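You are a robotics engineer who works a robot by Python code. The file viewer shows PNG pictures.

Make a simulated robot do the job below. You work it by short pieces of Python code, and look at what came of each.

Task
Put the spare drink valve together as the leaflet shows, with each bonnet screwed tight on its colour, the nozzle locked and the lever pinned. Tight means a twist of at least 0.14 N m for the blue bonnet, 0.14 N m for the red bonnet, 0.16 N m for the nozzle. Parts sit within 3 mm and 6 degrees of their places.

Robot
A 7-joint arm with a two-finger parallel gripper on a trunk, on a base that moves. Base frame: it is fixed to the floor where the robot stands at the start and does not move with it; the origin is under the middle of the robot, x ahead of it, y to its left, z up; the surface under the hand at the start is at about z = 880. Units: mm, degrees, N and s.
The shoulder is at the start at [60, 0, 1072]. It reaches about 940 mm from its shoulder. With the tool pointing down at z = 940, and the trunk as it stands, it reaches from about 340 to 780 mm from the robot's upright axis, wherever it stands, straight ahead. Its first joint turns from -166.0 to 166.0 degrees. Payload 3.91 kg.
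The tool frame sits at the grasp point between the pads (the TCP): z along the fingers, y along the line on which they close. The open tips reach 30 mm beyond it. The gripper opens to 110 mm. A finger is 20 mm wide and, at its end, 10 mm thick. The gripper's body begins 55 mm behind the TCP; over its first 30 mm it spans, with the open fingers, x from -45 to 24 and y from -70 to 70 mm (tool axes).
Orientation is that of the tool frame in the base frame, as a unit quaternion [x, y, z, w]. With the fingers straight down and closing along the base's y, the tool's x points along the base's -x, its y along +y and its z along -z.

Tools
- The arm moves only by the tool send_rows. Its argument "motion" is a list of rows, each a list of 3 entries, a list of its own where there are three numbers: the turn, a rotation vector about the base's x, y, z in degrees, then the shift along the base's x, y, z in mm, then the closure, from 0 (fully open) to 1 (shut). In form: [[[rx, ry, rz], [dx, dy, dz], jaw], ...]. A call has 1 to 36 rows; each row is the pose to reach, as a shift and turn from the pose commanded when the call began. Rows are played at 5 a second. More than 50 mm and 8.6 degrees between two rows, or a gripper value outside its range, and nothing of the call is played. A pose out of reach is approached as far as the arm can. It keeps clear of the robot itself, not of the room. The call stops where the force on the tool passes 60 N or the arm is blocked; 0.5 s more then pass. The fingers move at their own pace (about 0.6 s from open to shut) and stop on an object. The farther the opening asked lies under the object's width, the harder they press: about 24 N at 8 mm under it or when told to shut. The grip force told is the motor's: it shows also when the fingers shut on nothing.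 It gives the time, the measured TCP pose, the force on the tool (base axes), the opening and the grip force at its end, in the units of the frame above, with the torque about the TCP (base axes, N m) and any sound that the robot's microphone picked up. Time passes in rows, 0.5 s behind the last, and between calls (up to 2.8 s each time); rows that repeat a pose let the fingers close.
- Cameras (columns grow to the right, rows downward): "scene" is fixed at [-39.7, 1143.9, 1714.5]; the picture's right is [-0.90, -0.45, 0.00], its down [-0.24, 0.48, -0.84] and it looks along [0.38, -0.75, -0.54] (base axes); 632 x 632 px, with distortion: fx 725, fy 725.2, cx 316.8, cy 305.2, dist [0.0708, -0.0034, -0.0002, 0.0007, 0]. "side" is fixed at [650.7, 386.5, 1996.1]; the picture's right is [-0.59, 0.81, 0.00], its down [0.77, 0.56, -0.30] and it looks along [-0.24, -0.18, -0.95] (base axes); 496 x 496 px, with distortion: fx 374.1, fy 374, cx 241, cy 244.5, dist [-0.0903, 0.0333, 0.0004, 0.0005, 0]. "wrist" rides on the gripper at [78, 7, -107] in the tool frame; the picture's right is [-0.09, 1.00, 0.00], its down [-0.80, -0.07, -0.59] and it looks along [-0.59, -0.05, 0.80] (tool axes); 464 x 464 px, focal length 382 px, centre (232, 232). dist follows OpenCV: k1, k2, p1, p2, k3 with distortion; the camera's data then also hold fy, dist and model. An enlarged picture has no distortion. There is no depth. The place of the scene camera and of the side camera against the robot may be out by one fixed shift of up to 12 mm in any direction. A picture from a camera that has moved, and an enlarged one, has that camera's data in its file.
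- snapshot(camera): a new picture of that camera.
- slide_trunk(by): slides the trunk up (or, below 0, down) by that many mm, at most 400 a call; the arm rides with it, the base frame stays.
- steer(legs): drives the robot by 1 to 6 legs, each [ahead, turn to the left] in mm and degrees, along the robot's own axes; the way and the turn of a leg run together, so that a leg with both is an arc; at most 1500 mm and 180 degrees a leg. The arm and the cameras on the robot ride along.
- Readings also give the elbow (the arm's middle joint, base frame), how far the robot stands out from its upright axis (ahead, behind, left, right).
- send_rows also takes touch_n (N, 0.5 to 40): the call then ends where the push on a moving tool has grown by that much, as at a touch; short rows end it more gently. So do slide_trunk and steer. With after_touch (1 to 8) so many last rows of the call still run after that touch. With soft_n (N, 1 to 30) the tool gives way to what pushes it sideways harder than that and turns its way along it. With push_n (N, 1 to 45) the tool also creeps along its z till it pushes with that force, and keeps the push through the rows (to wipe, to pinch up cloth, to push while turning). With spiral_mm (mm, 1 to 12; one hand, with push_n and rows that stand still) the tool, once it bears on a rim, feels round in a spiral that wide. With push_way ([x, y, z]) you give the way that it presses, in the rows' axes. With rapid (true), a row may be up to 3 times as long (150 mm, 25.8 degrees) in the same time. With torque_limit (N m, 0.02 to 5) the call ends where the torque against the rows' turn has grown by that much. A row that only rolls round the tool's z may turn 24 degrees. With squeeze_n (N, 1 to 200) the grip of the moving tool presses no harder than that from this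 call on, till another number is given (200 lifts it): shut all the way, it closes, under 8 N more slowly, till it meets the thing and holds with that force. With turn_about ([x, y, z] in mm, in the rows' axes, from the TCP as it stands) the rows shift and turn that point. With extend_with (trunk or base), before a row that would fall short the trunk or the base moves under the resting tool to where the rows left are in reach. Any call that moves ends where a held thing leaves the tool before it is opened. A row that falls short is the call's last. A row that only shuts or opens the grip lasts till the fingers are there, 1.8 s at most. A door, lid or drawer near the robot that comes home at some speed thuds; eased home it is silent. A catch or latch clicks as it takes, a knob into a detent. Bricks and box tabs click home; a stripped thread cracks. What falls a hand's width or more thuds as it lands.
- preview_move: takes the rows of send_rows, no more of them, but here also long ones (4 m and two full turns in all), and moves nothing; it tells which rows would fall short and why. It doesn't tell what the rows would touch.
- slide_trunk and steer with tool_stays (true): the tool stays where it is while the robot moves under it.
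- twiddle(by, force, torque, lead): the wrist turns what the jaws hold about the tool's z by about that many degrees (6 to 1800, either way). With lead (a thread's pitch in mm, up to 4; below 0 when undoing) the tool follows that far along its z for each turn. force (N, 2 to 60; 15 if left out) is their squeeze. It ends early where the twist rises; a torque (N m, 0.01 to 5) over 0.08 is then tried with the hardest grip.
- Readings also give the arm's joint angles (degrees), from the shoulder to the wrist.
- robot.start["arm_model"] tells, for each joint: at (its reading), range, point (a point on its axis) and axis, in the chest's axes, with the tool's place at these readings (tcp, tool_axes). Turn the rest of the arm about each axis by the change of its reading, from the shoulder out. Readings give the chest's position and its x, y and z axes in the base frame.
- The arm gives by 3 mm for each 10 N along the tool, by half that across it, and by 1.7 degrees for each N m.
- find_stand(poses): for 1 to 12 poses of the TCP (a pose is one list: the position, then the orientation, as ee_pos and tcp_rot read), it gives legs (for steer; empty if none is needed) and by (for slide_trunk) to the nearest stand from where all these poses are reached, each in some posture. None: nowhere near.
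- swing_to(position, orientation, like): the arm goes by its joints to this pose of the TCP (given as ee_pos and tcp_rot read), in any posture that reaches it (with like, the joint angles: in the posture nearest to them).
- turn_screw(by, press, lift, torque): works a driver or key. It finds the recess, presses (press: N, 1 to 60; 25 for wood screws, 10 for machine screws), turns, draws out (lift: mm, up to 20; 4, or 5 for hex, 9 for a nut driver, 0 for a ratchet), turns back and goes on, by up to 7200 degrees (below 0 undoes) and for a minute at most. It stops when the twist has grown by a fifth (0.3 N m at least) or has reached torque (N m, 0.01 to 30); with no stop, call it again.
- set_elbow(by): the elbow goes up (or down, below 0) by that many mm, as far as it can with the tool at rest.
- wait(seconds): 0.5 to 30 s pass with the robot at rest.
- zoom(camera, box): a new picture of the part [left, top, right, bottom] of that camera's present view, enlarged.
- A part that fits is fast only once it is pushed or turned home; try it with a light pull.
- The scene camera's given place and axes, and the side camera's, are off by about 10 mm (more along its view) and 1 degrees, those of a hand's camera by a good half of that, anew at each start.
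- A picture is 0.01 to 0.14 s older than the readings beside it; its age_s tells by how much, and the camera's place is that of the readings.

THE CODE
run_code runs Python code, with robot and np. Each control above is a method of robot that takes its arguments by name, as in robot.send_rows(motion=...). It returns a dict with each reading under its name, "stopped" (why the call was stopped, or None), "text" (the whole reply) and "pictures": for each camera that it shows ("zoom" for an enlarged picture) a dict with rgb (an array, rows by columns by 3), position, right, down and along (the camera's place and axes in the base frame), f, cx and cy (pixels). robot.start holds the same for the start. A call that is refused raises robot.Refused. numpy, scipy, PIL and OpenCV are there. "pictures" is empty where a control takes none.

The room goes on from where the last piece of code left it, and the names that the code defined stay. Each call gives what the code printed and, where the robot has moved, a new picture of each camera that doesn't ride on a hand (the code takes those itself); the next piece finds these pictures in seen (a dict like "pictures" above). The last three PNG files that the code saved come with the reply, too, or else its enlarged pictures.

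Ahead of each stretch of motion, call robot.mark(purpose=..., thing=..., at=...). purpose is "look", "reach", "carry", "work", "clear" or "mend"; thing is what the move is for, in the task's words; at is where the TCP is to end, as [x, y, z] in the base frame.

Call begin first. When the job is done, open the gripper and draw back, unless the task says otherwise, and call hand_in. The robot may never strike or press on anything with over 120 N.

Request:
begin()

```text
The code runs in /workdir/runs/start0.
time: 0.0
ee_pos: [296.0, -198.9, 1198.2]
tcp_rot: [0.0, 1.0, 0.0, 0.0]
ft_force: [-0.4, 0.0, 0.1]
wrist_torque: [0.02, -0.01, 0.01]
gripper_width: 109.9
grasp_force: 0.1
joint angles: [11.0, -13.0, -24.1, 115.7, -5.4, 76.3, -33.2]
elbow: [5.2, -5.9, 1451.3]
trunk travel left (down, up): [-517.0, 93.0]
robot x, y, heading: [3.5, 1.7, -0.2]
stands out: [350.0, 250.0, 258.0, 269.0]
chest position: [-0.5, -0.6, 1072.6]
chest axes: [[1.0, 0.0, 0.0], [0.0, 1.0, 0.0], [0.0, 0.0, 1.0]]
at 0 s; pictures: scene, side
```

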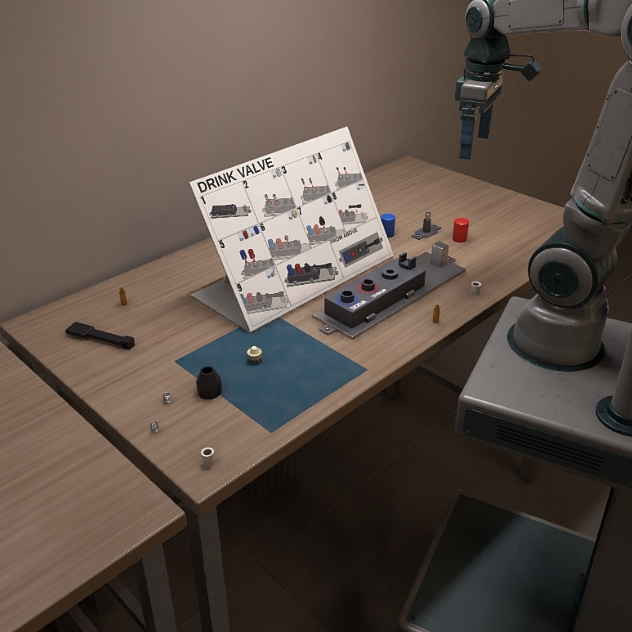

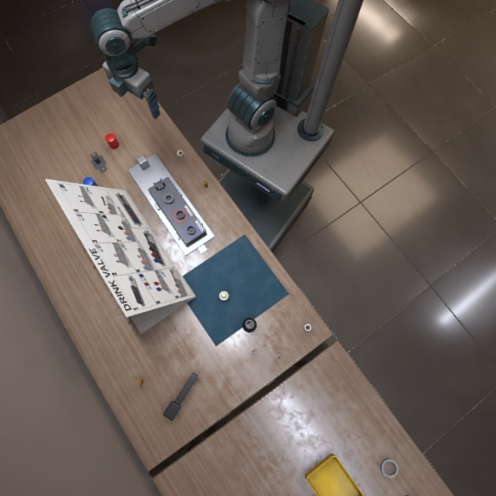

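```python
from PIL import Image
import cv2, json
print(robot.start.keys())
print(robot.start["arm_model"])
def save(p,name):
    Image.fromarray(p['rgb'].astype(np.uint8)).save(name)
r=robot.zoom(camera="scene",box=[185,120,400,335]); print(r['text']); print({k:v for k,v in r['pictures']['zoom'].items() if k!='rgb'}, r['pictures']['zoom']['rgb'].shape)
save(r['pictures']['zoom'],'z1.png')
r=robot.snapshot(camera="wrist"); save(r['pictures']['wrist'],'w0.png');print({k:v for k,v in r['pictures']['wrist'].items() if k!='rgb'})
```

```text
dict_keys(['stopped', 'text', 'time', 'ee_pos', 'tcp_rot', 'ft_force', 'wrist_torque', 'gripper_width', 'grasp_force', 'joint angles', 'elbow', 'trunk travel left (down, up)', 'robot x, y, heading', 'stands out', 'chest position', 'chest axes', 'pictures', 'arm_model'])
{'at': [11.0, -13.04, -24.08, 115.67, -5.44, 76.34, -33.23], 'range': [[-164.0, 164.0], [-84.0, 118.0], [-147.0, 147.0], [2.0, 147.0], [-164.0, 164.0], [-115.0, 115.0], [-172.0, 172.0]], 'point': [[60.0, 0.0, -159.9], [60.0, 0.0, 0.1], [34.7, 4.9, 111.1], [5.9, -5.2, 378.0], [102.4, -72.7, 388.1], [295.8, -199.5, 331.9], [295.8, -199.5, 261.9]], 'axis': [[0.0, 0.0, -1.0], [0.1908, 0.9816, 0.0], [-0.2215, 0.043, 0.9742], [0.5643, 0.8204, 0.0921], [0.8127, -0.5325, -0.2363], [0.5481, 0.8364, -0.0001], [-0.0001, 0.0, -1.0]], 'slides': [False, False, False, False, False, False, False], 'tcp': [295.8, -199.5, 126.9], 'tool_axes': [[-1.0, 0.0, 0.0001], [0.0, 1.0, 0.0], [-0.0001, 0.0, -1.0]]}
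2.95 times; it has an f, cx and cy of its own
{'position': array([ -39.7, 1143.9, 1714.5]), 'right': array([-0.8951, -0.4458,  0.    ]), 'down': array([-0.2401,  0.4821, -0.8426]), 'along': array([ 0.3756, -0.7542, -0.5386]), 'f': 2135.3, 'cx': 387.2, 'cy': 543.4, 'age_s': 0.079} (632, 632, 3)
{'position': array([ 216.3, -192.9, 1305.7]), 'right': array([ 8.87e-02,  9.96e-01, -4.00e-04]), 'down': array([ 0.8009, -0.0711,  0.5945]), 'along': array([ 0.5921, -0.053 , -0.8041]), 'f': 382.3, 'cx': 232.0, 'cy': 232.0, 'age_s': 0.026}
at 0 s; pictures: z1.png, w0.png
```

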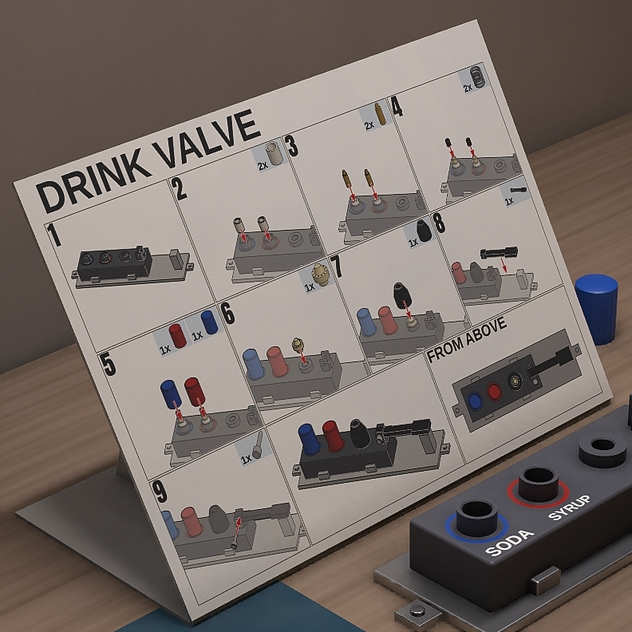

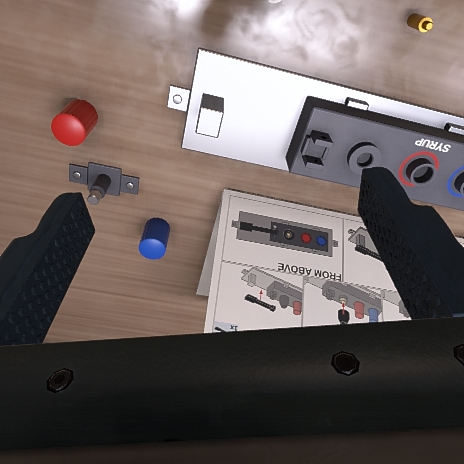

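```python
def Z(cam,box,name=None):
    r=robot.zoom(camera=cam,box=box); p=r['pictures']['zoom']
    if name: save(p,name)
    return p
Z('scene',[195,150,300,255],'z1.png');Z('scene',[275,130,380,235],'z2.png');Z('scene',[215,215,320,320],'z3.png');
```

```text
at 0 s; pictures: z1.png, z2.png, z3.png
```

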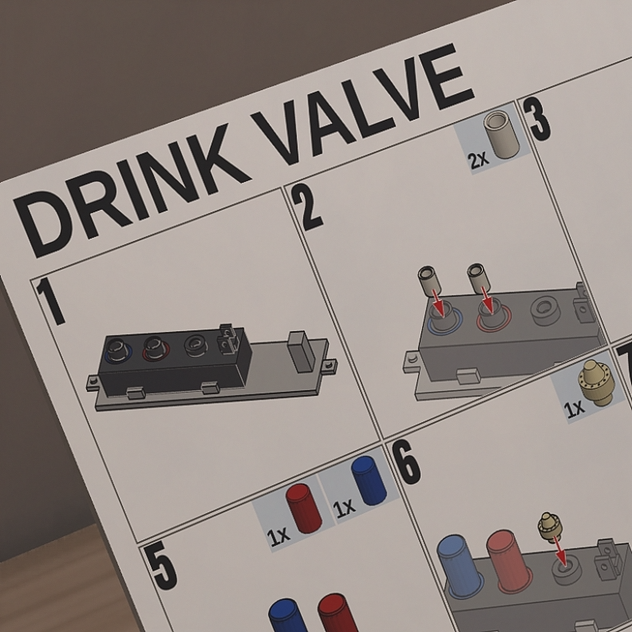

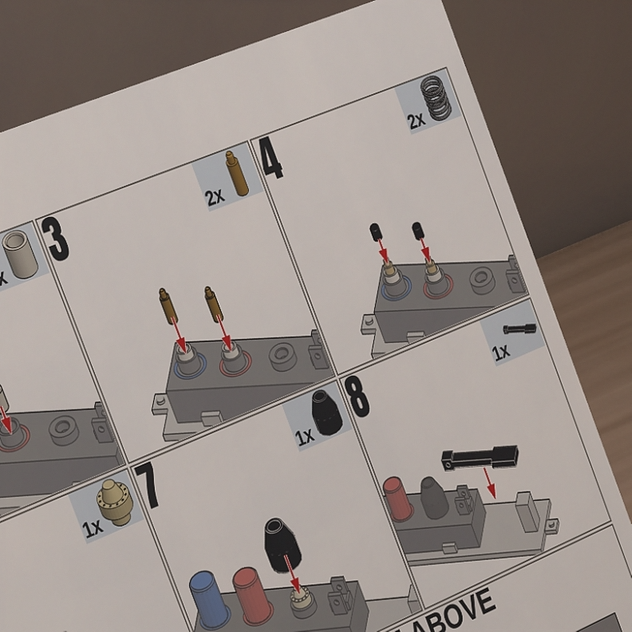

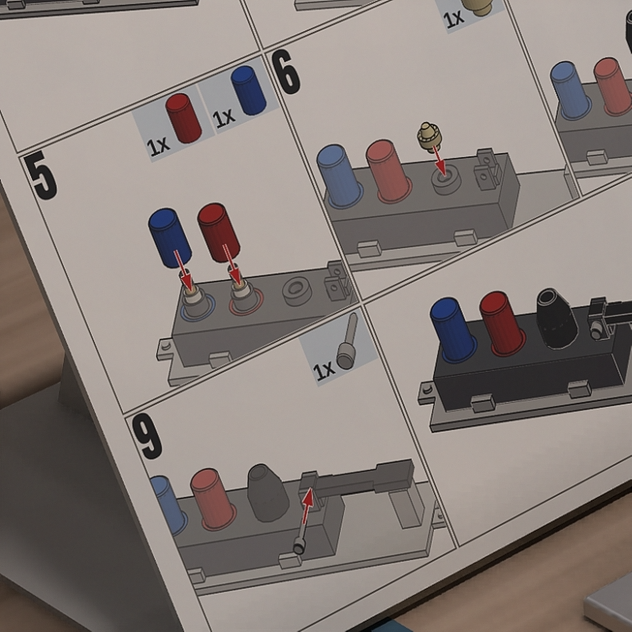

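```python
Z('scene',[283,195,388,300],'z1.png');Z('scene',[310,240,415,345],'z2.png');Z('scene',[380,195,485,300],'z3.png');
```

```text
at 0 s; pictures: z1.png, z2.png, z3.png
```

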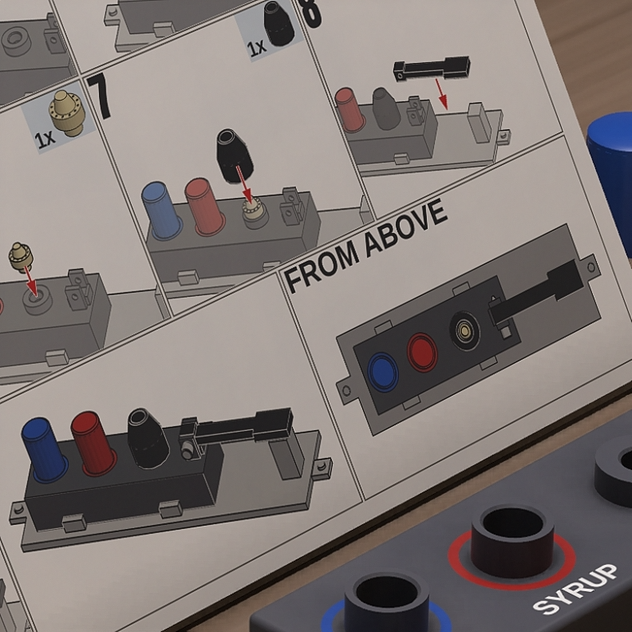

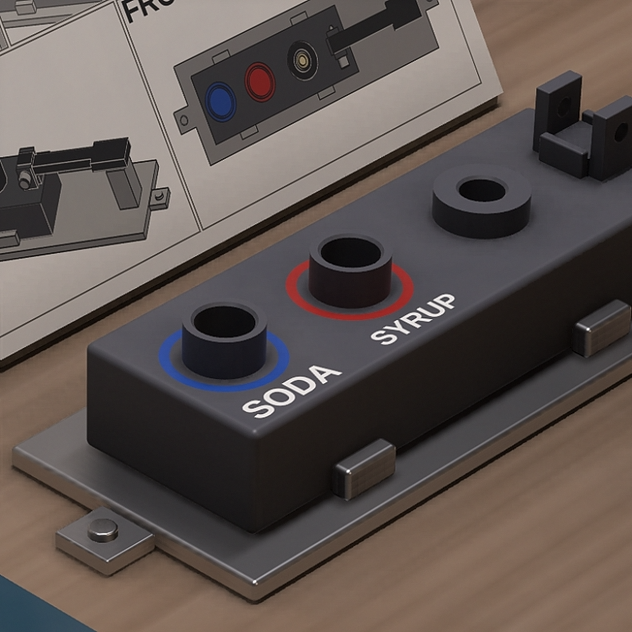

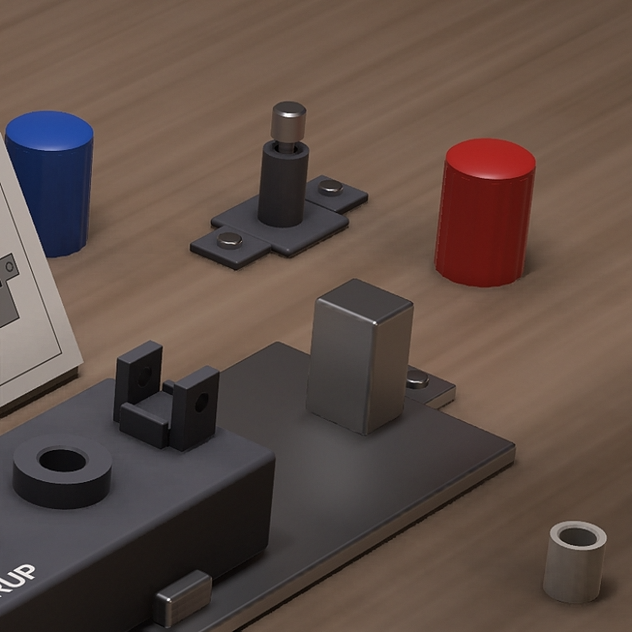

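```python
Z('scene',[175,320,280,425],'z1.png');Z('scene',[130,375,235,480],'z2.png');Z('scene',[50,265,155,370],'z3.png');
```

```text
at 0 s; pictures: z1.png, z2.png, z3.png
```

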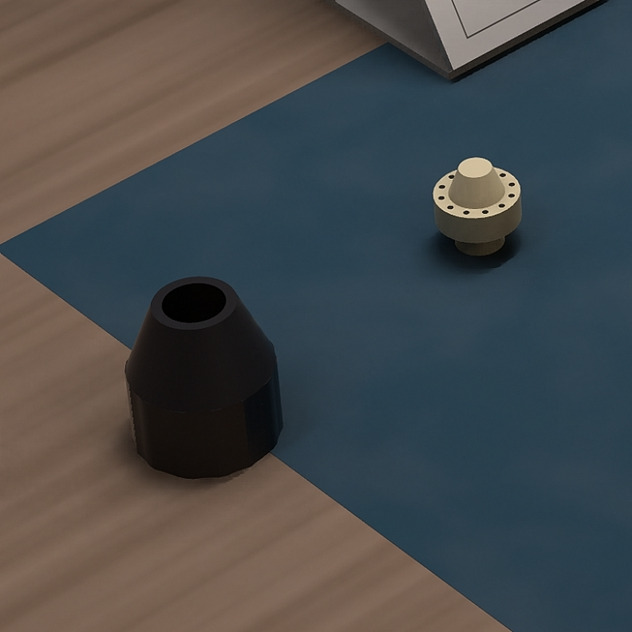

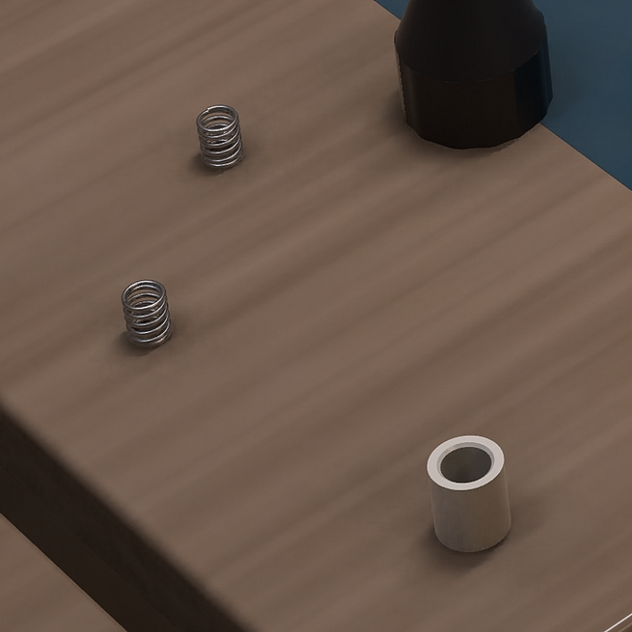

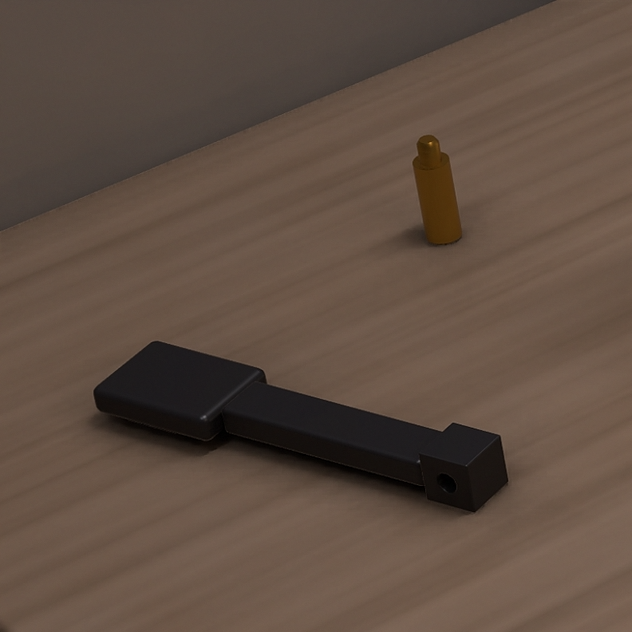

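```python
S1=Z('side',[75,120,165,210],'z1.png');S2=Z('side',[135,165,225,255],'z2.png');S3=Z('side',[210,275,320,385],'z3.png');
for p in (S1,S2,S3): print({k:v for k,v in p.items() if k!='rgb'})
print({k:v for k,v in robot.start['pictures']['side'].items() if k!='rgb'})
```

```text
{'position': array([ 650.7,  386.5, 1996.1]), 'right': array([-0.5898,  0.8076,  0.    ]), 'down': array([ 0.7707,  0.5629, -0.2985]), 'along': array([-0.2411, -0.1761, -0.9544]), 'f': 1969.6, 'cx': 897.9, 'cy': 676.0, 'age_s': 0.064}
{'position': array([ 650.7,  386.5, 1996.1]), 'right': array([-0.5898,  0.8076,  0.    ]), 'down': array([ 0.7707,  0.5629, -0.2985]), 'along': array([-0.2411, -0.1761, -0.9544]), 'f': 2033.5, 'cx': 583.0, 'cy': 438.0, 'age_s': 0.064}
{'position': array([ 650.7,  386.5, 1996.1]), 'right': array([-0.5898,  0.8076,  0.    ]), 'down': array([ 0.7707,  0.5629, -0.2985]), 'along': array([-0.2411, -0.1761, -0.9544]), 'f': 1654.6, 'cx': 140.0, 'cy': -135.2, 'age_s': 0.064}
{'position': array([ 650.7,  386.5, 1996.1]), 'right': array([-0.5898,  0.8076,  0.    ]), 'down': array([ 0.7707,  0.5629, -0.2985]), 'along': array([-0.2411, -0.1761, -0.9544]), 'f': 374.1, 'cx': 241.0, 'cy': 244.5, 'fy': 374.0, 'dist': array([-0.0903,  0.0333,  0.0004,  0.0005,  0.    ]), 'model': 'radial', 'age_s': 0.064}
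at 0 s; pictures: z1.png, z2.png, z3.png
```

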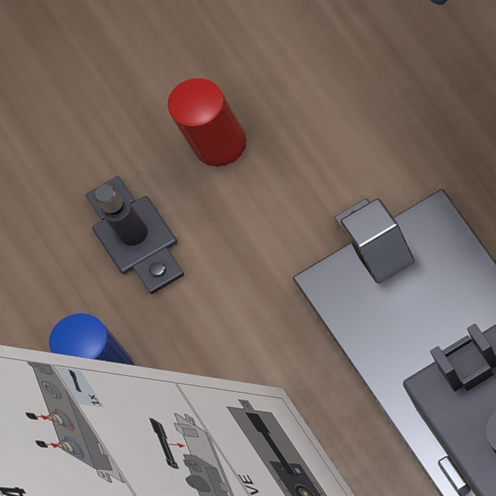

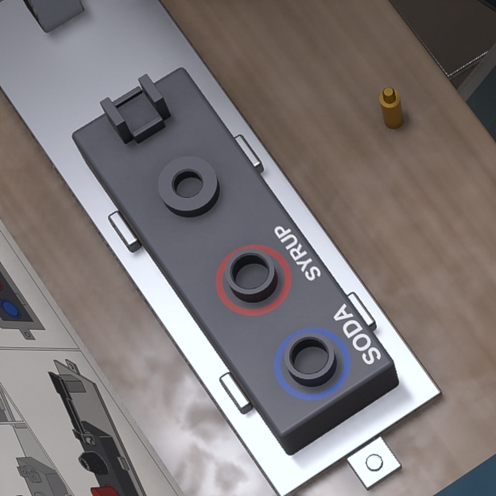

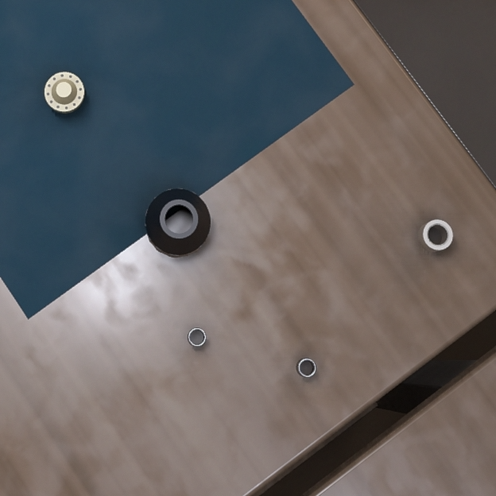

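```python
W1=Z('wrist',[40,85,220,265],'z1.png');W2=Z('wrist',[280,70,464,254],'z2.png');W3=Z('wrist',[160,30,340,210],'z3.png');
for p in (W1,W2,W3): print({k:v for k,v in p.items() if k!='rgb'})
```

```text
{'position': array([ 216.3, -192.9, 1305.7]), 'right': array([ 8.87e-02,  9.96e-01, -4.00e-04]), 'down': array([ 0.8009, -0.0711,  0.5945]), 'along': array([ 0.5921, -0.053 , -0.8041]), 'f': 985.4, 'cx': 494.9, 'cy': 378.9, 'age_s': 0.026}
{'position': array([ 216.3, -192.9, 1305.7]), 'right': array([ 8.87e-02,  9.96e-01, -4.00e-04]), 'down': array([ 0.8009, -0.0711,  0.5945]), 'along': array([ 0.5921, -0.053 , -0.8041]), 'f': 964.0, 'cx': -121.0, 'cy': 408.5, 'age_s': 0.026}
{'position': array([ 216.3, -192.9, 1305.7]), 'right': array([ 8.87e-02,  9.96e-01, -4.00e-04]), 'down': array([ 0.8009, -0.0711,  0.5945]), 'along': array([ 0.5921, -0.053 , -0.8041]), 'f': 985.4, 'cx': 185.6, 'cy': 520.7, 'age_s': 0.026}
at 0 s; pictures: z1.png, z2.png, z3.png
```

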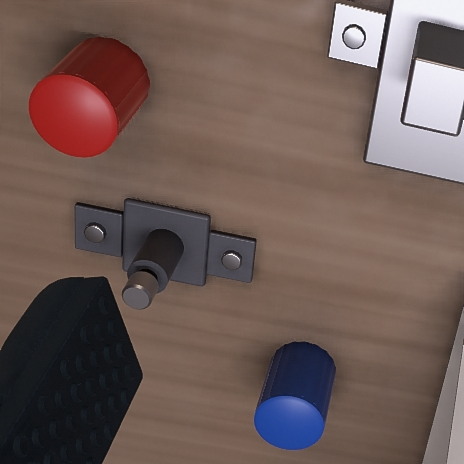

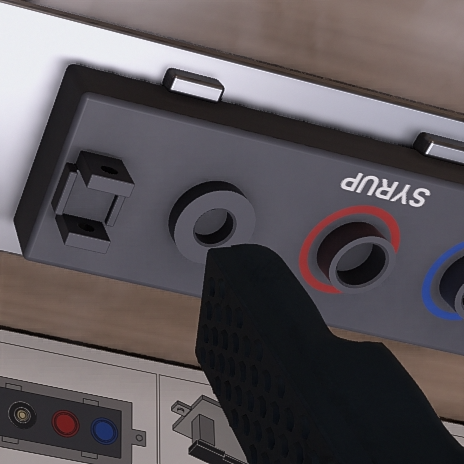

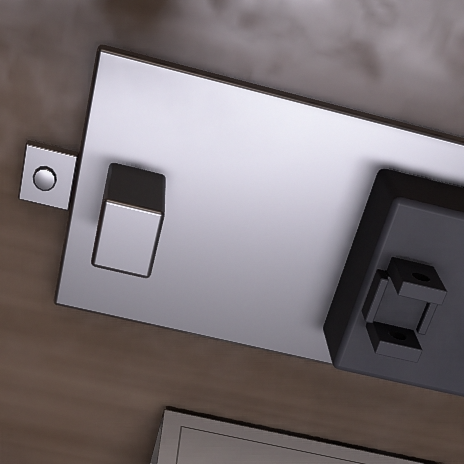

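```python
from scipy.spatial.transform import Rotation as Rot
from scipy.optimize import least_squares
np.set_printoptions(precision=2,suppress=True,linewidth=150)
A=Z('scene',[310,240,415,345]);B=Z('scene',[380,195,485,300]);C=Z('scene',[175,320,280,425]);D=Z('scene',[130,375,235,480]);E=Z('scene',[50,265,155,370])
def Rm(p):
    M=np.array([p['right'],p['down'],p['along']],float).T
    u,s,vt=np.linalg.svd(M); return u@vt
def ray(p,uv):
    d=Rm(p)@np.array([(uv[0]-p['cx'])/p['f'],(uv[1]-p['cy'])/p['f'],1]); return np.array(p['position'],float),d/np.linalg.norm(d)
def proj(p,X):
    c=(np.asarray(X,float)-p['position'])@Rm(p); return np.stack([p['cx']+p['f']*c[...,0]/c[...,2],p['cy']+p['f']*c[...,1]/c[...,2]],-1)
def onz(p,uv,z):
    o,d=ray(p,uv); return o+d*(z-o[2])/d[2]
def tri(obs):
    M=np.zeros((3,3));b=np.zeros(3)
    for p,uv in obs:
        o,d=ray(p,uv);P=np.eye(3)-np.outer(d,d);M+=P;b+=P@o
    X=np.linalg.solve(M,b)
    return X,[float(np.linalg.norm(np.cross(X-ray(p,uv)[0],ray(p,uv)[1]))) for p,uv in obs]
F=Z('scene',[395,255,500,360],'z1.png'); S4=Z('side',[120,350,210,440],'z2.png'); S5=Z('side',[125,115,215,205],'z3.png')
pts={
'blueport':[('c',A,(224,320)),('s',S2,(310,357))],
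'redport':[('c',A,(351,252)),('s',S2,(252,272)),('w',W2,(360,263))],
'seat':[('c',A,(482,189)),('s',S2,(188,184)),('w',W2,(213,227))],
'nearscrew':[('c',A,(103,527)),('s',S2,(374,462))],
'red':[('c',B,(490,158)),('s',S1,(195,102)),('w',W1,(73,115))],
'blue':[('c',B,(49,130)),('s',S1,(79,339)),('w',W1,(289,422))],
'pin':[('c',B,(289,108)),('s',S1,(106,194)),('w',W1,(136,296))],
'hs1':[('c',B,(230,239)),('s',S1,(157,269)),('w',W1,(231,260))],
'hs2':[('c',B,(330,186)),('w',W1,(94,233))],
'farscrew':[('c',B,(415,377)),('w',W1,(353,37))],
'diff':[('c',C,(475,167)),('s',S3,(64,89))],
'noz':[('c',C,(194,302)),('s',S3,(179,218))],
'spA':[('c',D,(218,117)),('s',S3,(197,337))],
'spB':[('c',D,(144,292)),('s',S3,(307,368))],
'sl2':[('c',D,(465,462)),('s',S3,(438,235))],
}
for k,v in pts.items():
    X,e=tri([(p,uv) for _,p,uv in v]); print(k,X,np.array(e))
```

```text
blueport [440.71  53.73 980.04] [2.86 2.86]
redport [419.33 -13.53 966.03] [9.23 7.99 7.73]
seat [397.98 -74.72 965.32] [7.97 7.48 6.7 ]
nearscrew [457.94 103.38 925.57] [1.54 1.54]
red [ 340.71 -358.56  969.53] [6.83 7.62 6.65]
blue [ 498.68 -313.44  961.93] [10.14  6.3  10.7 ]
pin [ 419.35 -358.75  970.99] [8.36 7.3  9.17]
hs1 [ 429.89 -331.46  925.31] [7.15 6.8  7.9 ]
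hs2 [ 400.44 -377.21  939.87] [4.25 4.25]
farscrew [ 328.67 -256.18  933.18] [1.17 1.17]
diff [535.37 242.16 943.74] [0.73 0.73]
noz [560.29 350.42 959.48] [2.23 2.23]
spA [610.38 401.36 926.4 ] [3.14 3.14]
spB [585.47 467.53 924.46] [3.63 3.63]
sl2 [470.24 487.88 929.74] [2.82 2.82]
at 0 s; pictures: z1.png, z2.png, z3.png
```

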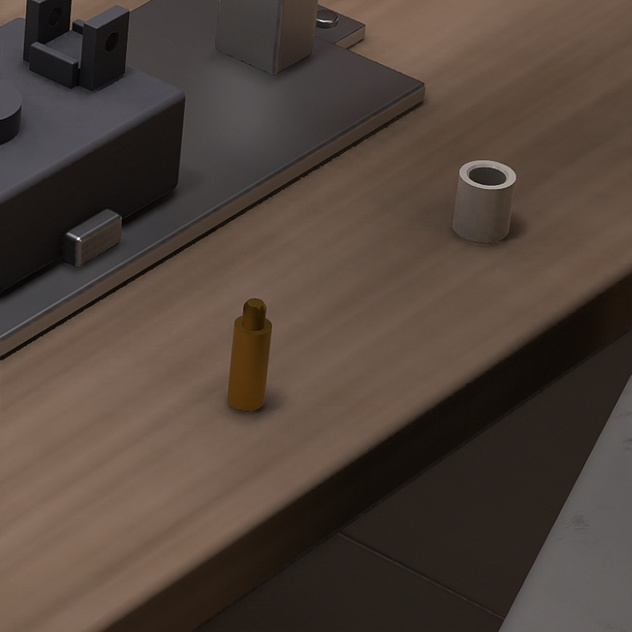

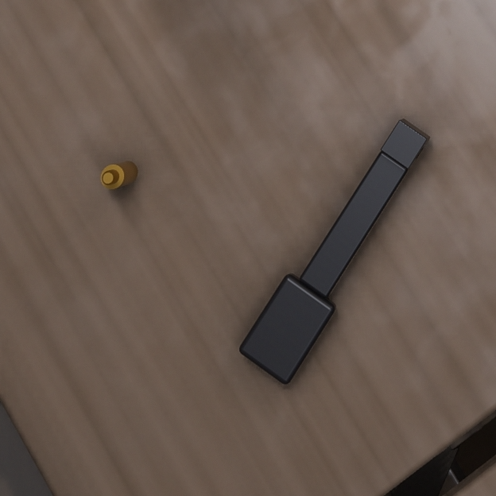

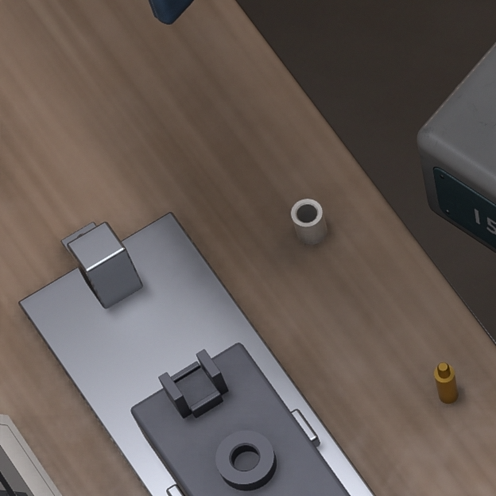

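```python
G1=Z('scene',[425,65,530,170],'z1.png');G2=Z('side',[95,50,178,133],'z2.png'); W4=Z('wrist',[240,0,464,224],'z3.png')
```

```text
at 0 s; pictures: z1.png, z2.png, z3.png
```

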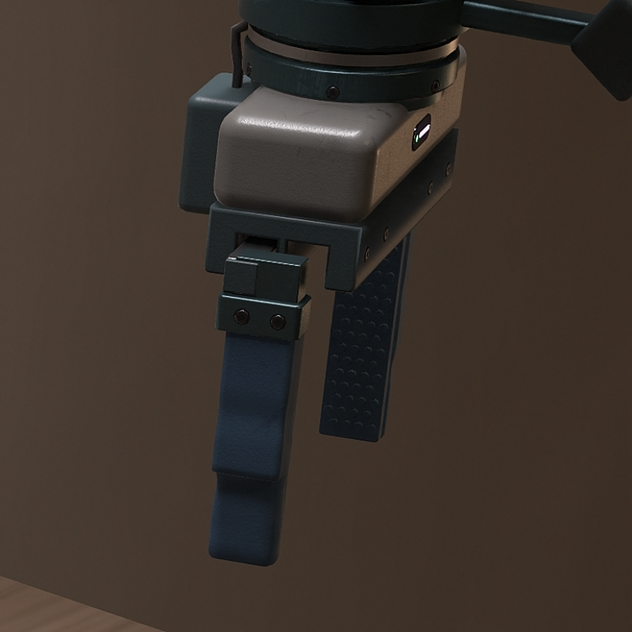

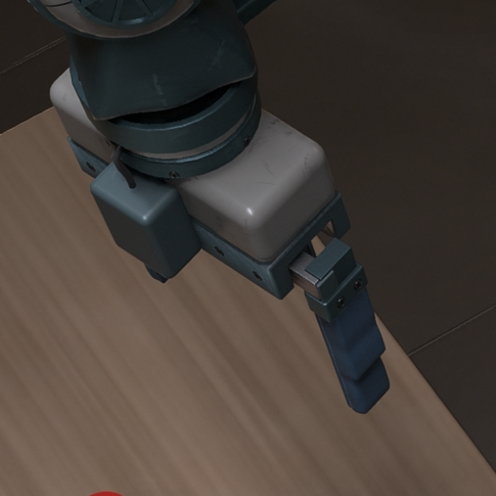

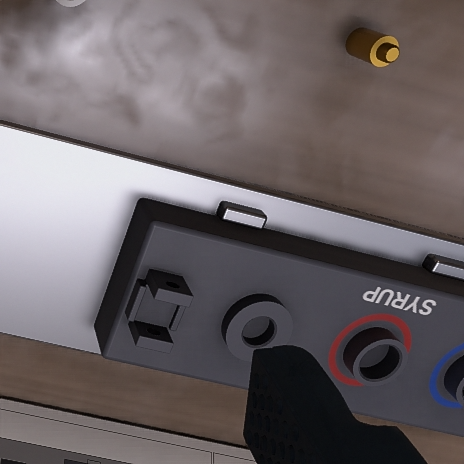

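```python
M1=Z('scene',[270,335,375,440],'z1.png'); M2=Z('side',[205,220,295,310],'z2.png')
pts.update({
'sl1':[('c',F,(487,174)),('s',S5,(307,213))],
'p1':[('c',F,(255,303)),('s',S2,(389,92)),('w',W4,(392,54))],
'p2':[('c',E,(428,140)),('s',S4,(108,178))],
'plA':[('c',B,(516,445)),('s',S1,(443,189)),('w',W3,(100,48))],
'plB':[('c',B,(277,342)),('s',S1,(293,276)),('w',W3,(56,303))],
'plC':[('c',A,(255,583)),('s',S2,(440,392))],
'matA':[('c',C,(-2,245)),('s',S3,(29,320))],
})
T0=np.array(robot.start['ee_pos'])
known=[('c',G1,(242,562),T0+[0,65,-30]),('c',G1,(320,433),T0+[10,-55,-30]),('c',G1,(379,441),T0+[-10,-55,-30]),
('s',G2,(377,401),T0+[0,65,-30]),
('w',W1,(107,278),T0+[-10,-55,-30]),('w',W1,(143,376),T0+[10,-55,-30]),('w',W2,(207,249),T0+[-10,55,-30]),('w',W2,(197,357),T0+[10,55,-30])]
for c,p,uv,X in known: print(c,uv,proj(p,X))
```

```text
c (242, 562) [205.44 693.09]
c (320, 433) [283.48 561.63]
c (379, 441) [341.82 571.49]
s (377, 401) [392.51 436.37]
w (107, 278) [148.41 241.76]
w (143, 376) [183.47 346.06]
w (207, 249) [234.54 218.58]
w (197, 357) [219.01 328.41]
at 0 s; pictures: z1.png, z2.png
```

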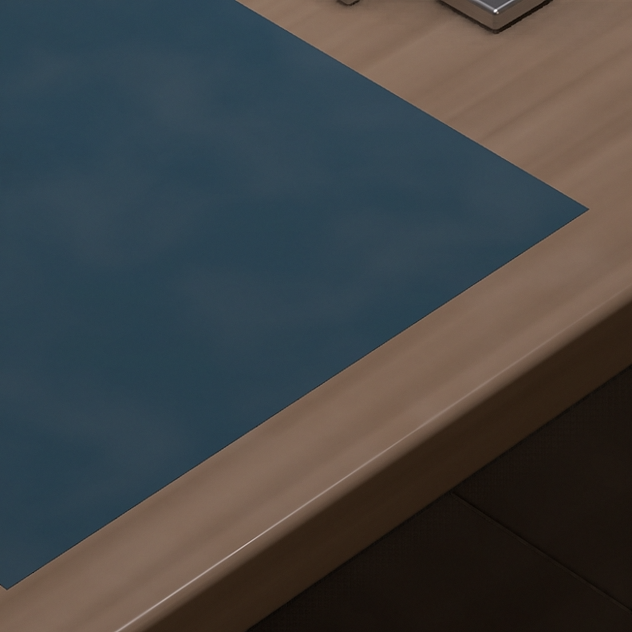

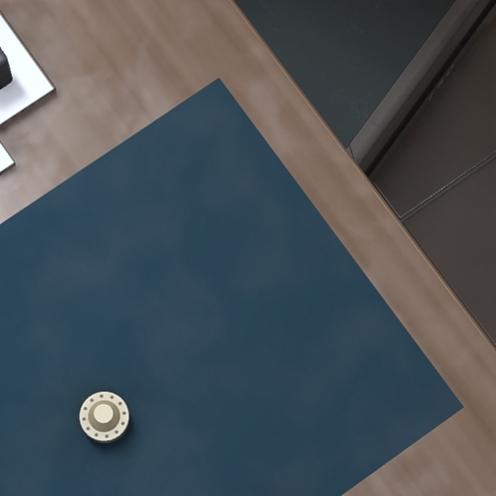

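```python
pts.update({'matB':[('c',M1,(589,209)),('s',M2,(219,78))],'matC':[('c',M1,(7,589)),('s',M2,(463,407))]})
Rt0=Rot.from_quat([0,1,0,0]).as_matrix()
CAL={'c':np.zeros(6),'s':np.zeros(6),'w':np.zeros(6)}
def cor(c,p,cal=None):
    k=(cal or CAL)[c]; R=Rm(p); R2=R@Rot.from_rotvec(np.radians(k[3:])).as_matrix()
    q=dict(p); q['position']=np.array(p['position'])+R@k[:3]; q['right'],q['down'],q['along']=R2.T; return q
zgroups=[['matA','matB','matC'],['plA','plB','plC'],['blueport','redport'],['red','blue'],['spA','spB'],['sl1','sl2'],['p1','p2'],['nearscrew','farscrew'],['hs1','hs2']]
zfix={'matA':(880.5,3)}
xyzfix={}
def fit(verbose=True):
    names=list(pts)
    X0=np.concatenate([CAL['c'],CAL['s'],CAL['w']]+[tri([(cor(c,p),uv) for c,p,uv in pts[n]])[0] for n in names])
    def res(x,rep=False):
        cal={'c':x[:6],'s':x[6:12],'w':x[12:18]};P={n:x[18+3*i:21+3*i] for i,n in enumerate(names)}
        r=[cal['c']/[12,12,16,1,1,1],cal['s']/[12,12,16,1,1,1],cal['w']/[5,5,7,.6,.6,.6]]
        cache={}
        def cc(c,p):
            if id(p) not in cache: cache[id(p)]=cor(c,p,cal)
            return cache[id(p)]
        for n in names:
            es=[]
            for c,p,uv in pts[n]:
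                e=proj(cc(c,p),P[n])-uv; r.append(e/1.2); es.append(e)
            if rep: print(n,P[n],np.round(np.concatenate(es),1))
        for c,p,uv,X in known:
            e=proj(cc(c,p),X)-uv; r.append(e/(5 if c=='w' else 3))
            if rep: print('known',c,e)
        for g in zgroups:
            for n in g[1:]: r.append([(P[n][2]-P[g[0]][2])/0.5])
        for n,(z,s) in zfix.items(): r.append([(P[n][2]-z)/s])
        for n,(X,s) in xyzfix.items(): r.append((P[n][:len(X)]-X)/s)
        if rep: return cal,P
        return np.concatenate(r)
    s=least_squares(res,X0,loss='soft_l1',f_scale=2,x_scale='jac')
    cal,P=res(s.x,True); CAL.update(cal); print(CAL,s.cost); return P
P=fit()
```

```text
blueport [443.2   56.44 940.38] [-0.2  0.5 -0.4 -0.5]
redport [423.32  -0.05 940.2 ] [ 0.3  0.4 -0.8 -0.5  0.7  0.7]
seat [402.47 -62.82 936.31] [ 0.   0.1 -0.2 -0.1  0.1  0.1]
nearscrew [460.74 107.96 886.98] [ 0.1  0.1 -0.2  0.2]
red [ 346.36 -363.58  925.31] [ 0.5  0.2  0.6 -0.1 -0.1  1. ]
blue [ 507.07 -311.69  925.37] [ 0.5  0.4 -0.3  0.3  0.1  0.4]
pin [ 427.07 -361.6   930.05] [ 0.4  0.3 -0.7 -0.3  0.5  0.3]
hs1 [ 437.41 -331.72  884.63] [-0.4 -0.2  0.4 -0.  -0.3 -0.2]
hs2 [ 417.12 -392.03  884.63] [-0.2 -0.1 -0.  -0.3]
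farscrew [ 337.29 -254.61  886.91] [-0.2 -0.3  0.1 -0.3]
diff [538.37 248.2  907.1 ] [ 0.3 -0.1  0.   0.8]
noz [562.93 357.84 925.21] [ 0.4 -0.1  0.1  1. ]
spA [613.35 409.48 893.03] [-0.  -0.2  0.3 -0.1]
spB [587.8  476.46 893.12] [-0.1  0.2 -0.3 -0.3]
sl2 [471.12 497.88 901.25] [-0.   0.1 -0.2 -0. ]
sl1 [ 246.74 -149.29  901.2 ] [ 0.  -0.2  0.1  0.1]
p1 [284.75 -13.63 917.11] [ 0.3  0.5 -0.   0.2 -0.2  0.3]
p2 [871.32 203.99 916.88] [ 0.2 -0.7  0.5  0.4]
plA [ 289.95 -224.54  885.91] [-1.  -0.3 -0.1 -0.3 -0.1 -0.9]
plB [ 392.35 -259.09  886.03] [-0.2 -0.5  0.6  1.6 -0.7 -0.7]
plC [405.53 112.8  885.85] [ 0.1 -0.2  0.2  0.2]
matA [667.77 314.57 879.32] [-0.6  0.8 -1.1 -1.9]
matB [343.46 183.08 879.18] [-0.2 -0.2  0.3 -0.4]
matC [417.68 400.26 879.13] [ 0.1 -0.4  0.5  0.2]
known c [-1.5  -0.47]
known c [-0.26 -1.45]
known c [0.51 0.  ]
known s [ 1.74 -1.36]
known w [ 1.77 -3.6 ]
known w [4.18 2.21]
known w [-1.24 -1.33]
known w [-4.95 -0.36]
{'c': array([ 2.72, 19.18, 26.36, -0.64, -0.35,  0.18]), 's': array([-5.16, -2.29,  9.06, -0.83,  0.5 , -0.04]), 'w': array([ 3.53, -4.95,  2.38,  0.06,  0.55,  0.33])} 14.775200382786618
at 0 s; pictures: none, as the robot has not moved
```

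```python
def up(p,box,s,name=None,gamma=1.0,grid=10):
    l,t,r,b=box
    im=p['rgb'][t:b,l:r].astype(np.float32)/255
    im=(np.clip(im,0,1)**gamma*255).astype(np.uint8)
    im=cv2.resize(im,None,fx=s,fy=s,interpolation=cv2.INTER_CUBIC)
    im=np.ascontiguousarray(im)
    if grid:
        for x in range((l//grid+1)*grid,r,grid):
            X=int((x-l+.5)*s); cv2.line(im,(X,0),(X,8),(255,255,0),1)
            if x%(2*grid)==0: cv2.putText(im,str(x),(X-12,20),0,0.4,(255,255,0),1)
        for y in range((t//grid+1)*grid,b,grid):
            Y=int((y-t+.5)*s); cv2.line(im,(0,Y),(8,Y),(255,255,0),1)
            if y%(2*grid)==0: cv2.putText(im,str(y),(10,Y+4),0,0.4,(255,255,0),1)
    if name: Image.fromarray(im).save(name)
    return im
up(B,(95,325,245,475),6,'z1.png',0.5);up(S2,(80,55,190,165),8,'z2.png',0.6)
W5=Z('wrist',[277,108,357,188]); up(W5,(0,0,464,464),2,'z3.png',0.6,20);
```

```text
at 0 s; pictures: z1.png, z2.png, z3.png
```

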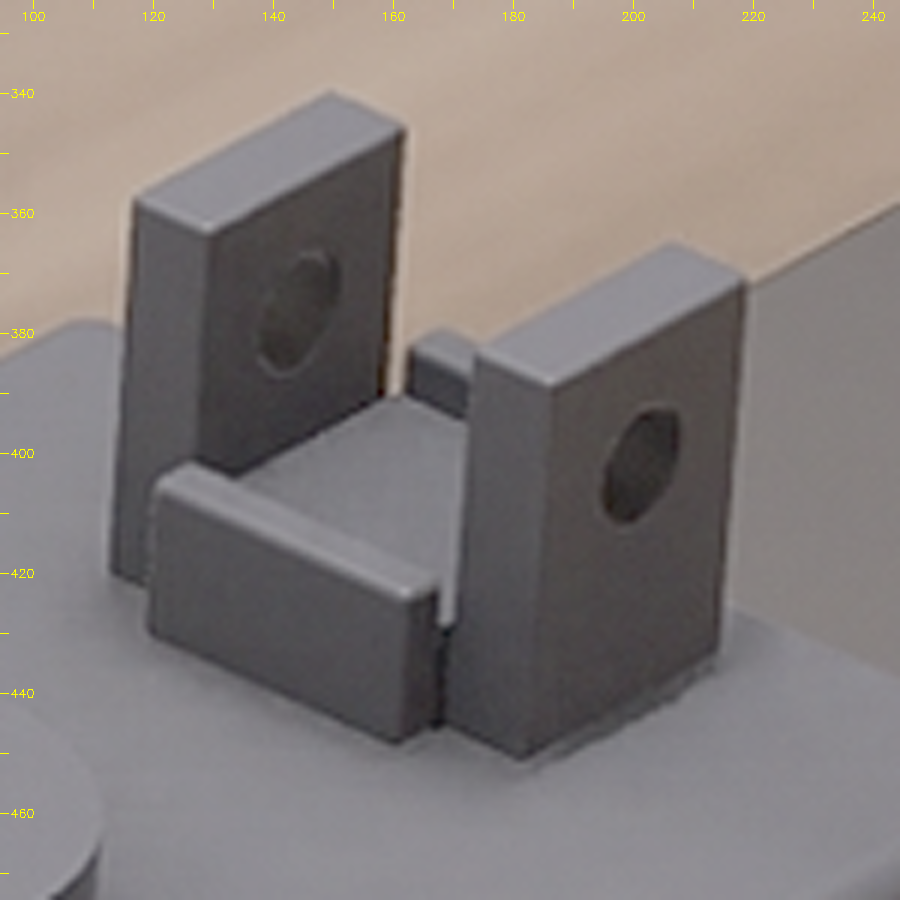

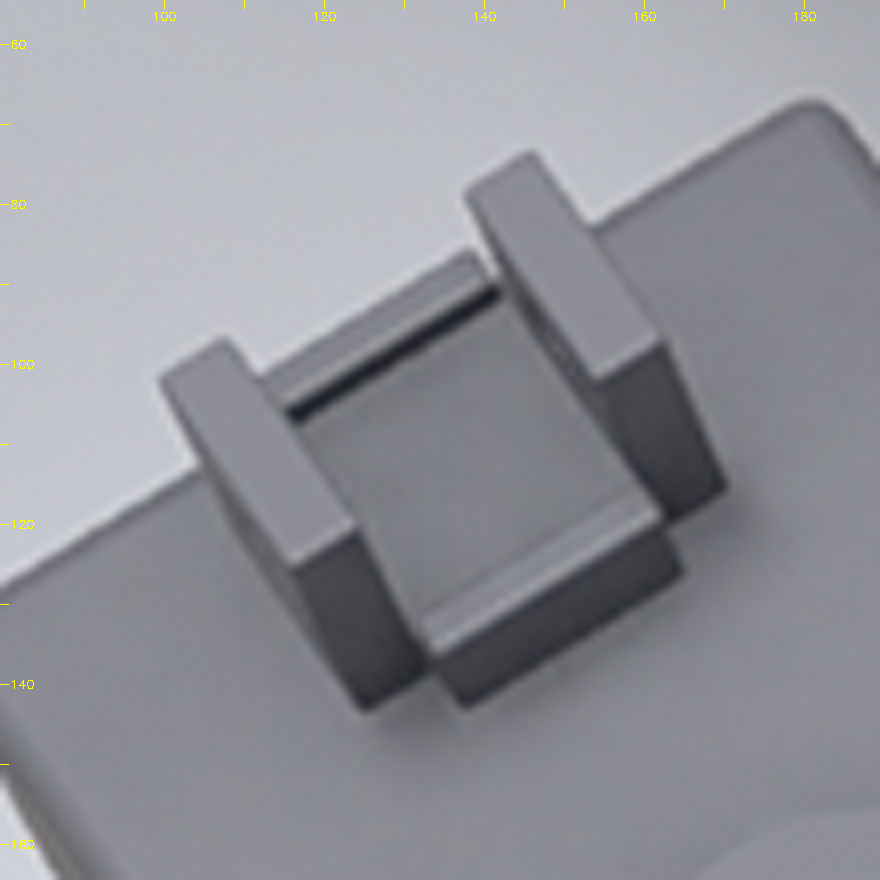

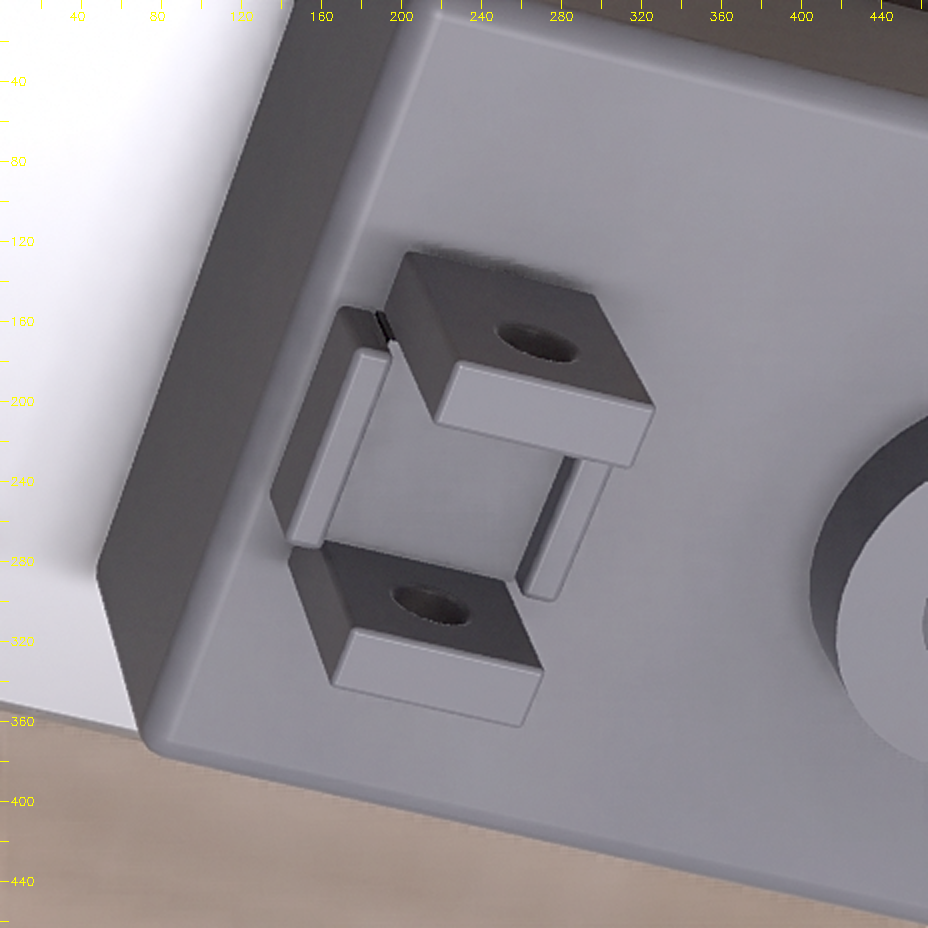

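```python
def U(box,s,xy): return (box[0]+(xy[0]+.5)/s-.5, box[1]+(xy[1]+.5)/s-.5)
b1=(95,325);b2=(80,55);b3=(0,0)
fk={
'fFo_b':[(551,385),(665,338),(655,406)],   # front cheek outer, blue side
'fFo_l':[(748,277),(533,149),(459,360)],
'fFi_b':[(476,352),(596,379),(632,467)],
'fFi_l':[(673,241),(463,191),(434,422)],
'fBi_b':[(209,234),(358,523),(544,669)],
'fBi_l':[(406,127),(227,336),(354,628)],
'fBo_b':[(133,200),(290,567),(522,727)],
'fBo_l':[(333,90),(157,377),(331,685)],
}
for k,v in fk.items():
    pts[k]=[('c',B,U(b1,6,v[0])),('s',S2,U(b2,8,v[1])),('w',W5,U(b3,2,v[2]))]
zgroups.append(list(fk))
def T(n): return tri([(cor(c,p),uv) for c,p,uv in pts[n]])
u=P['seat']-P['blueport'];u[2]=0;u/=np.linalg.norm(u); d=np.array([-u[1],u[0],0]); print(u,d,np.degrees(np.arctan2(d[1],d[0])))
def loc(X): return np.array([(X-P['blueport'])@u,(X-P['blueport'])@d,X[2]])
for k in fk: X,e=T(k); print(k,X,loc(X),np.array(e))
for k in ['plA','plB','plC','nearscrew','farscrew','redport','seat']: print(k,loc(P[k]))
def onplane(p,uv,X,n):
    o,dd=ray(p,uv); return o+dd*((X-o)@n)/(dd@n)
Bc=cor('c',B);W5c=cor('w',W5);Ac=cor('c',A);Cc=cor('c',C);Dc=cor('c',D);Ec=cor('c',E);Fc=cor('c',F)
Fo=T('fFo_b')[0];Bi=T('fBi_b')[0]
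print('hole front',loc(onplane(Bc,U(b1,6,(641,465)),Fo,d)),loc(onplane(W5c,U(b3,2,(537,342)),Fo,d)))
print('hole back',loc(onplane(Bc,U(b1,6,(298,312)),Bi,d)),loc(onplane(W5c,U(b3,2,(431,605)),Bi,d)))
print('foot',loc(onplane(Bc,U(b1,6,(523,760)),Fo,d)),'floor',loc(onplane(Bc,U(b1,6,(385,397)),Bi,d)),'wall',loc(onplane(Bc,U(b1,6,(158,482)),Bi,d)),loc(onplane(Bc,U(b1,6,(192,463)),Bi,d)),loc(onplane(Bc,U(b1,6,(410,347)),Bi,d)),loc(onplane(Bc,U(b1,6,(442,328)),Bi,d)))
def wid(p,X,px): return px*((X-p['position'])@p['along'])/p['f']
for n,p,pxs in [('blueport',Ac,[85,64]),('seat',Ac,[98,46]),('red',Bc,[90]),('pin',Bc,[34,46,20]),('sl2',Dc,[77,50]),('spA',Dc,[44,34]),('diff',Cc,[88,50,34]),('noz',Cc,[152,86,64]),('p1',Fc,[37,22])]:
    print(n,[round(wid(p,P[n],x),1) for x in pxs])
up(E,(80,320,520,530),2,'z1.png',0.5,20);up(S4,(220,100,450,400),3,'z2.png',0.6,20);up(B,(240,85,340,245),6,'z3.png',0.6);
```

```text
[-0.32 -0.95  0.  ] [ 0.95 -0.32  0.  ] -18.8588002487429
fFo_b [ 373.45 -100.66  951.61] [171.22 -15.23 951.61] [0.18 0.35 0.24]
fFo_l [ 367.77 -117.25  951.66] [188.75 -15.24 951.66] [0.27 0.41 0.23]
fFi_b [ 378.69 -102.36  951.69] [171.13  -9.72 951.69] [0.26 0.49 0.33]
fFi_l [ 373.08 -119.14  951.7 ] [188.82  -9.61 951.7 ] [0.2  0.39 0.26]
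fBi_b [ 397.05 -108.69  951.59] [171.19   9.7  951.59] [0.3  0.51 0.31]
fBi_l [ 391.47 -125.26  951.62] [188.67   9.78 951.62] [0.28 0.43 0.24]
fBo_b [ 402.4  -110.34  951.68] [171.02  15.3  951.68] [0.3  0.48 0.3 ]
fBo_l [ 396.72 -127.14  951.76] [188.76  15.35 951.76] [0.23 0.4  0.26]
plA [315.44 -54.2  885.91]
plB [315.04  53.87 886.03]
plC [-41.15 -53.87 885.85]
nearscrew [-54.42  -0.06 886.98]
farscrew [328.59   0.31 886.91]
redport [ 59.89  -0.55 940.2 ]
seat [126.02   0.   936.31]
hole front [179.95 -15.23 942.71] [179.56 -15.23 942.44]
hole back [179.66   9.7  942.81] [179.65   9.7  942.93]
foot [171.07 -15.23 927.05] floor [188.28   9.7  933.75] wall [167.84   9.7  936.42] [170.85   9.7  936.45] [190.29   9.7  936.25] [193.15   9.7  936.35]
blueport [np.float64(27.1), np.float64(20.4)]
seat [np.float64(32.9), np.float64(15.5)]
red [np.float64(34.5)]
pin [np.float64(13.2), np.float64(17.9), np.float64(7.8)]
sl2 [np.float64(19.2), np.float64(12.5)]
spA [np.float64(12.2), np.float64(9.5)]
diff [np.float64(26.2), np.float64(14.9), np.float64(10.1)]
noz [np.float64(42.4), np.float64(24.0), np.float64(17.9)]
p1 [np.float64(11.8), np.float64(7.0)]
at 0 s; pictures: z1.png, z2.png, z3.png
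```

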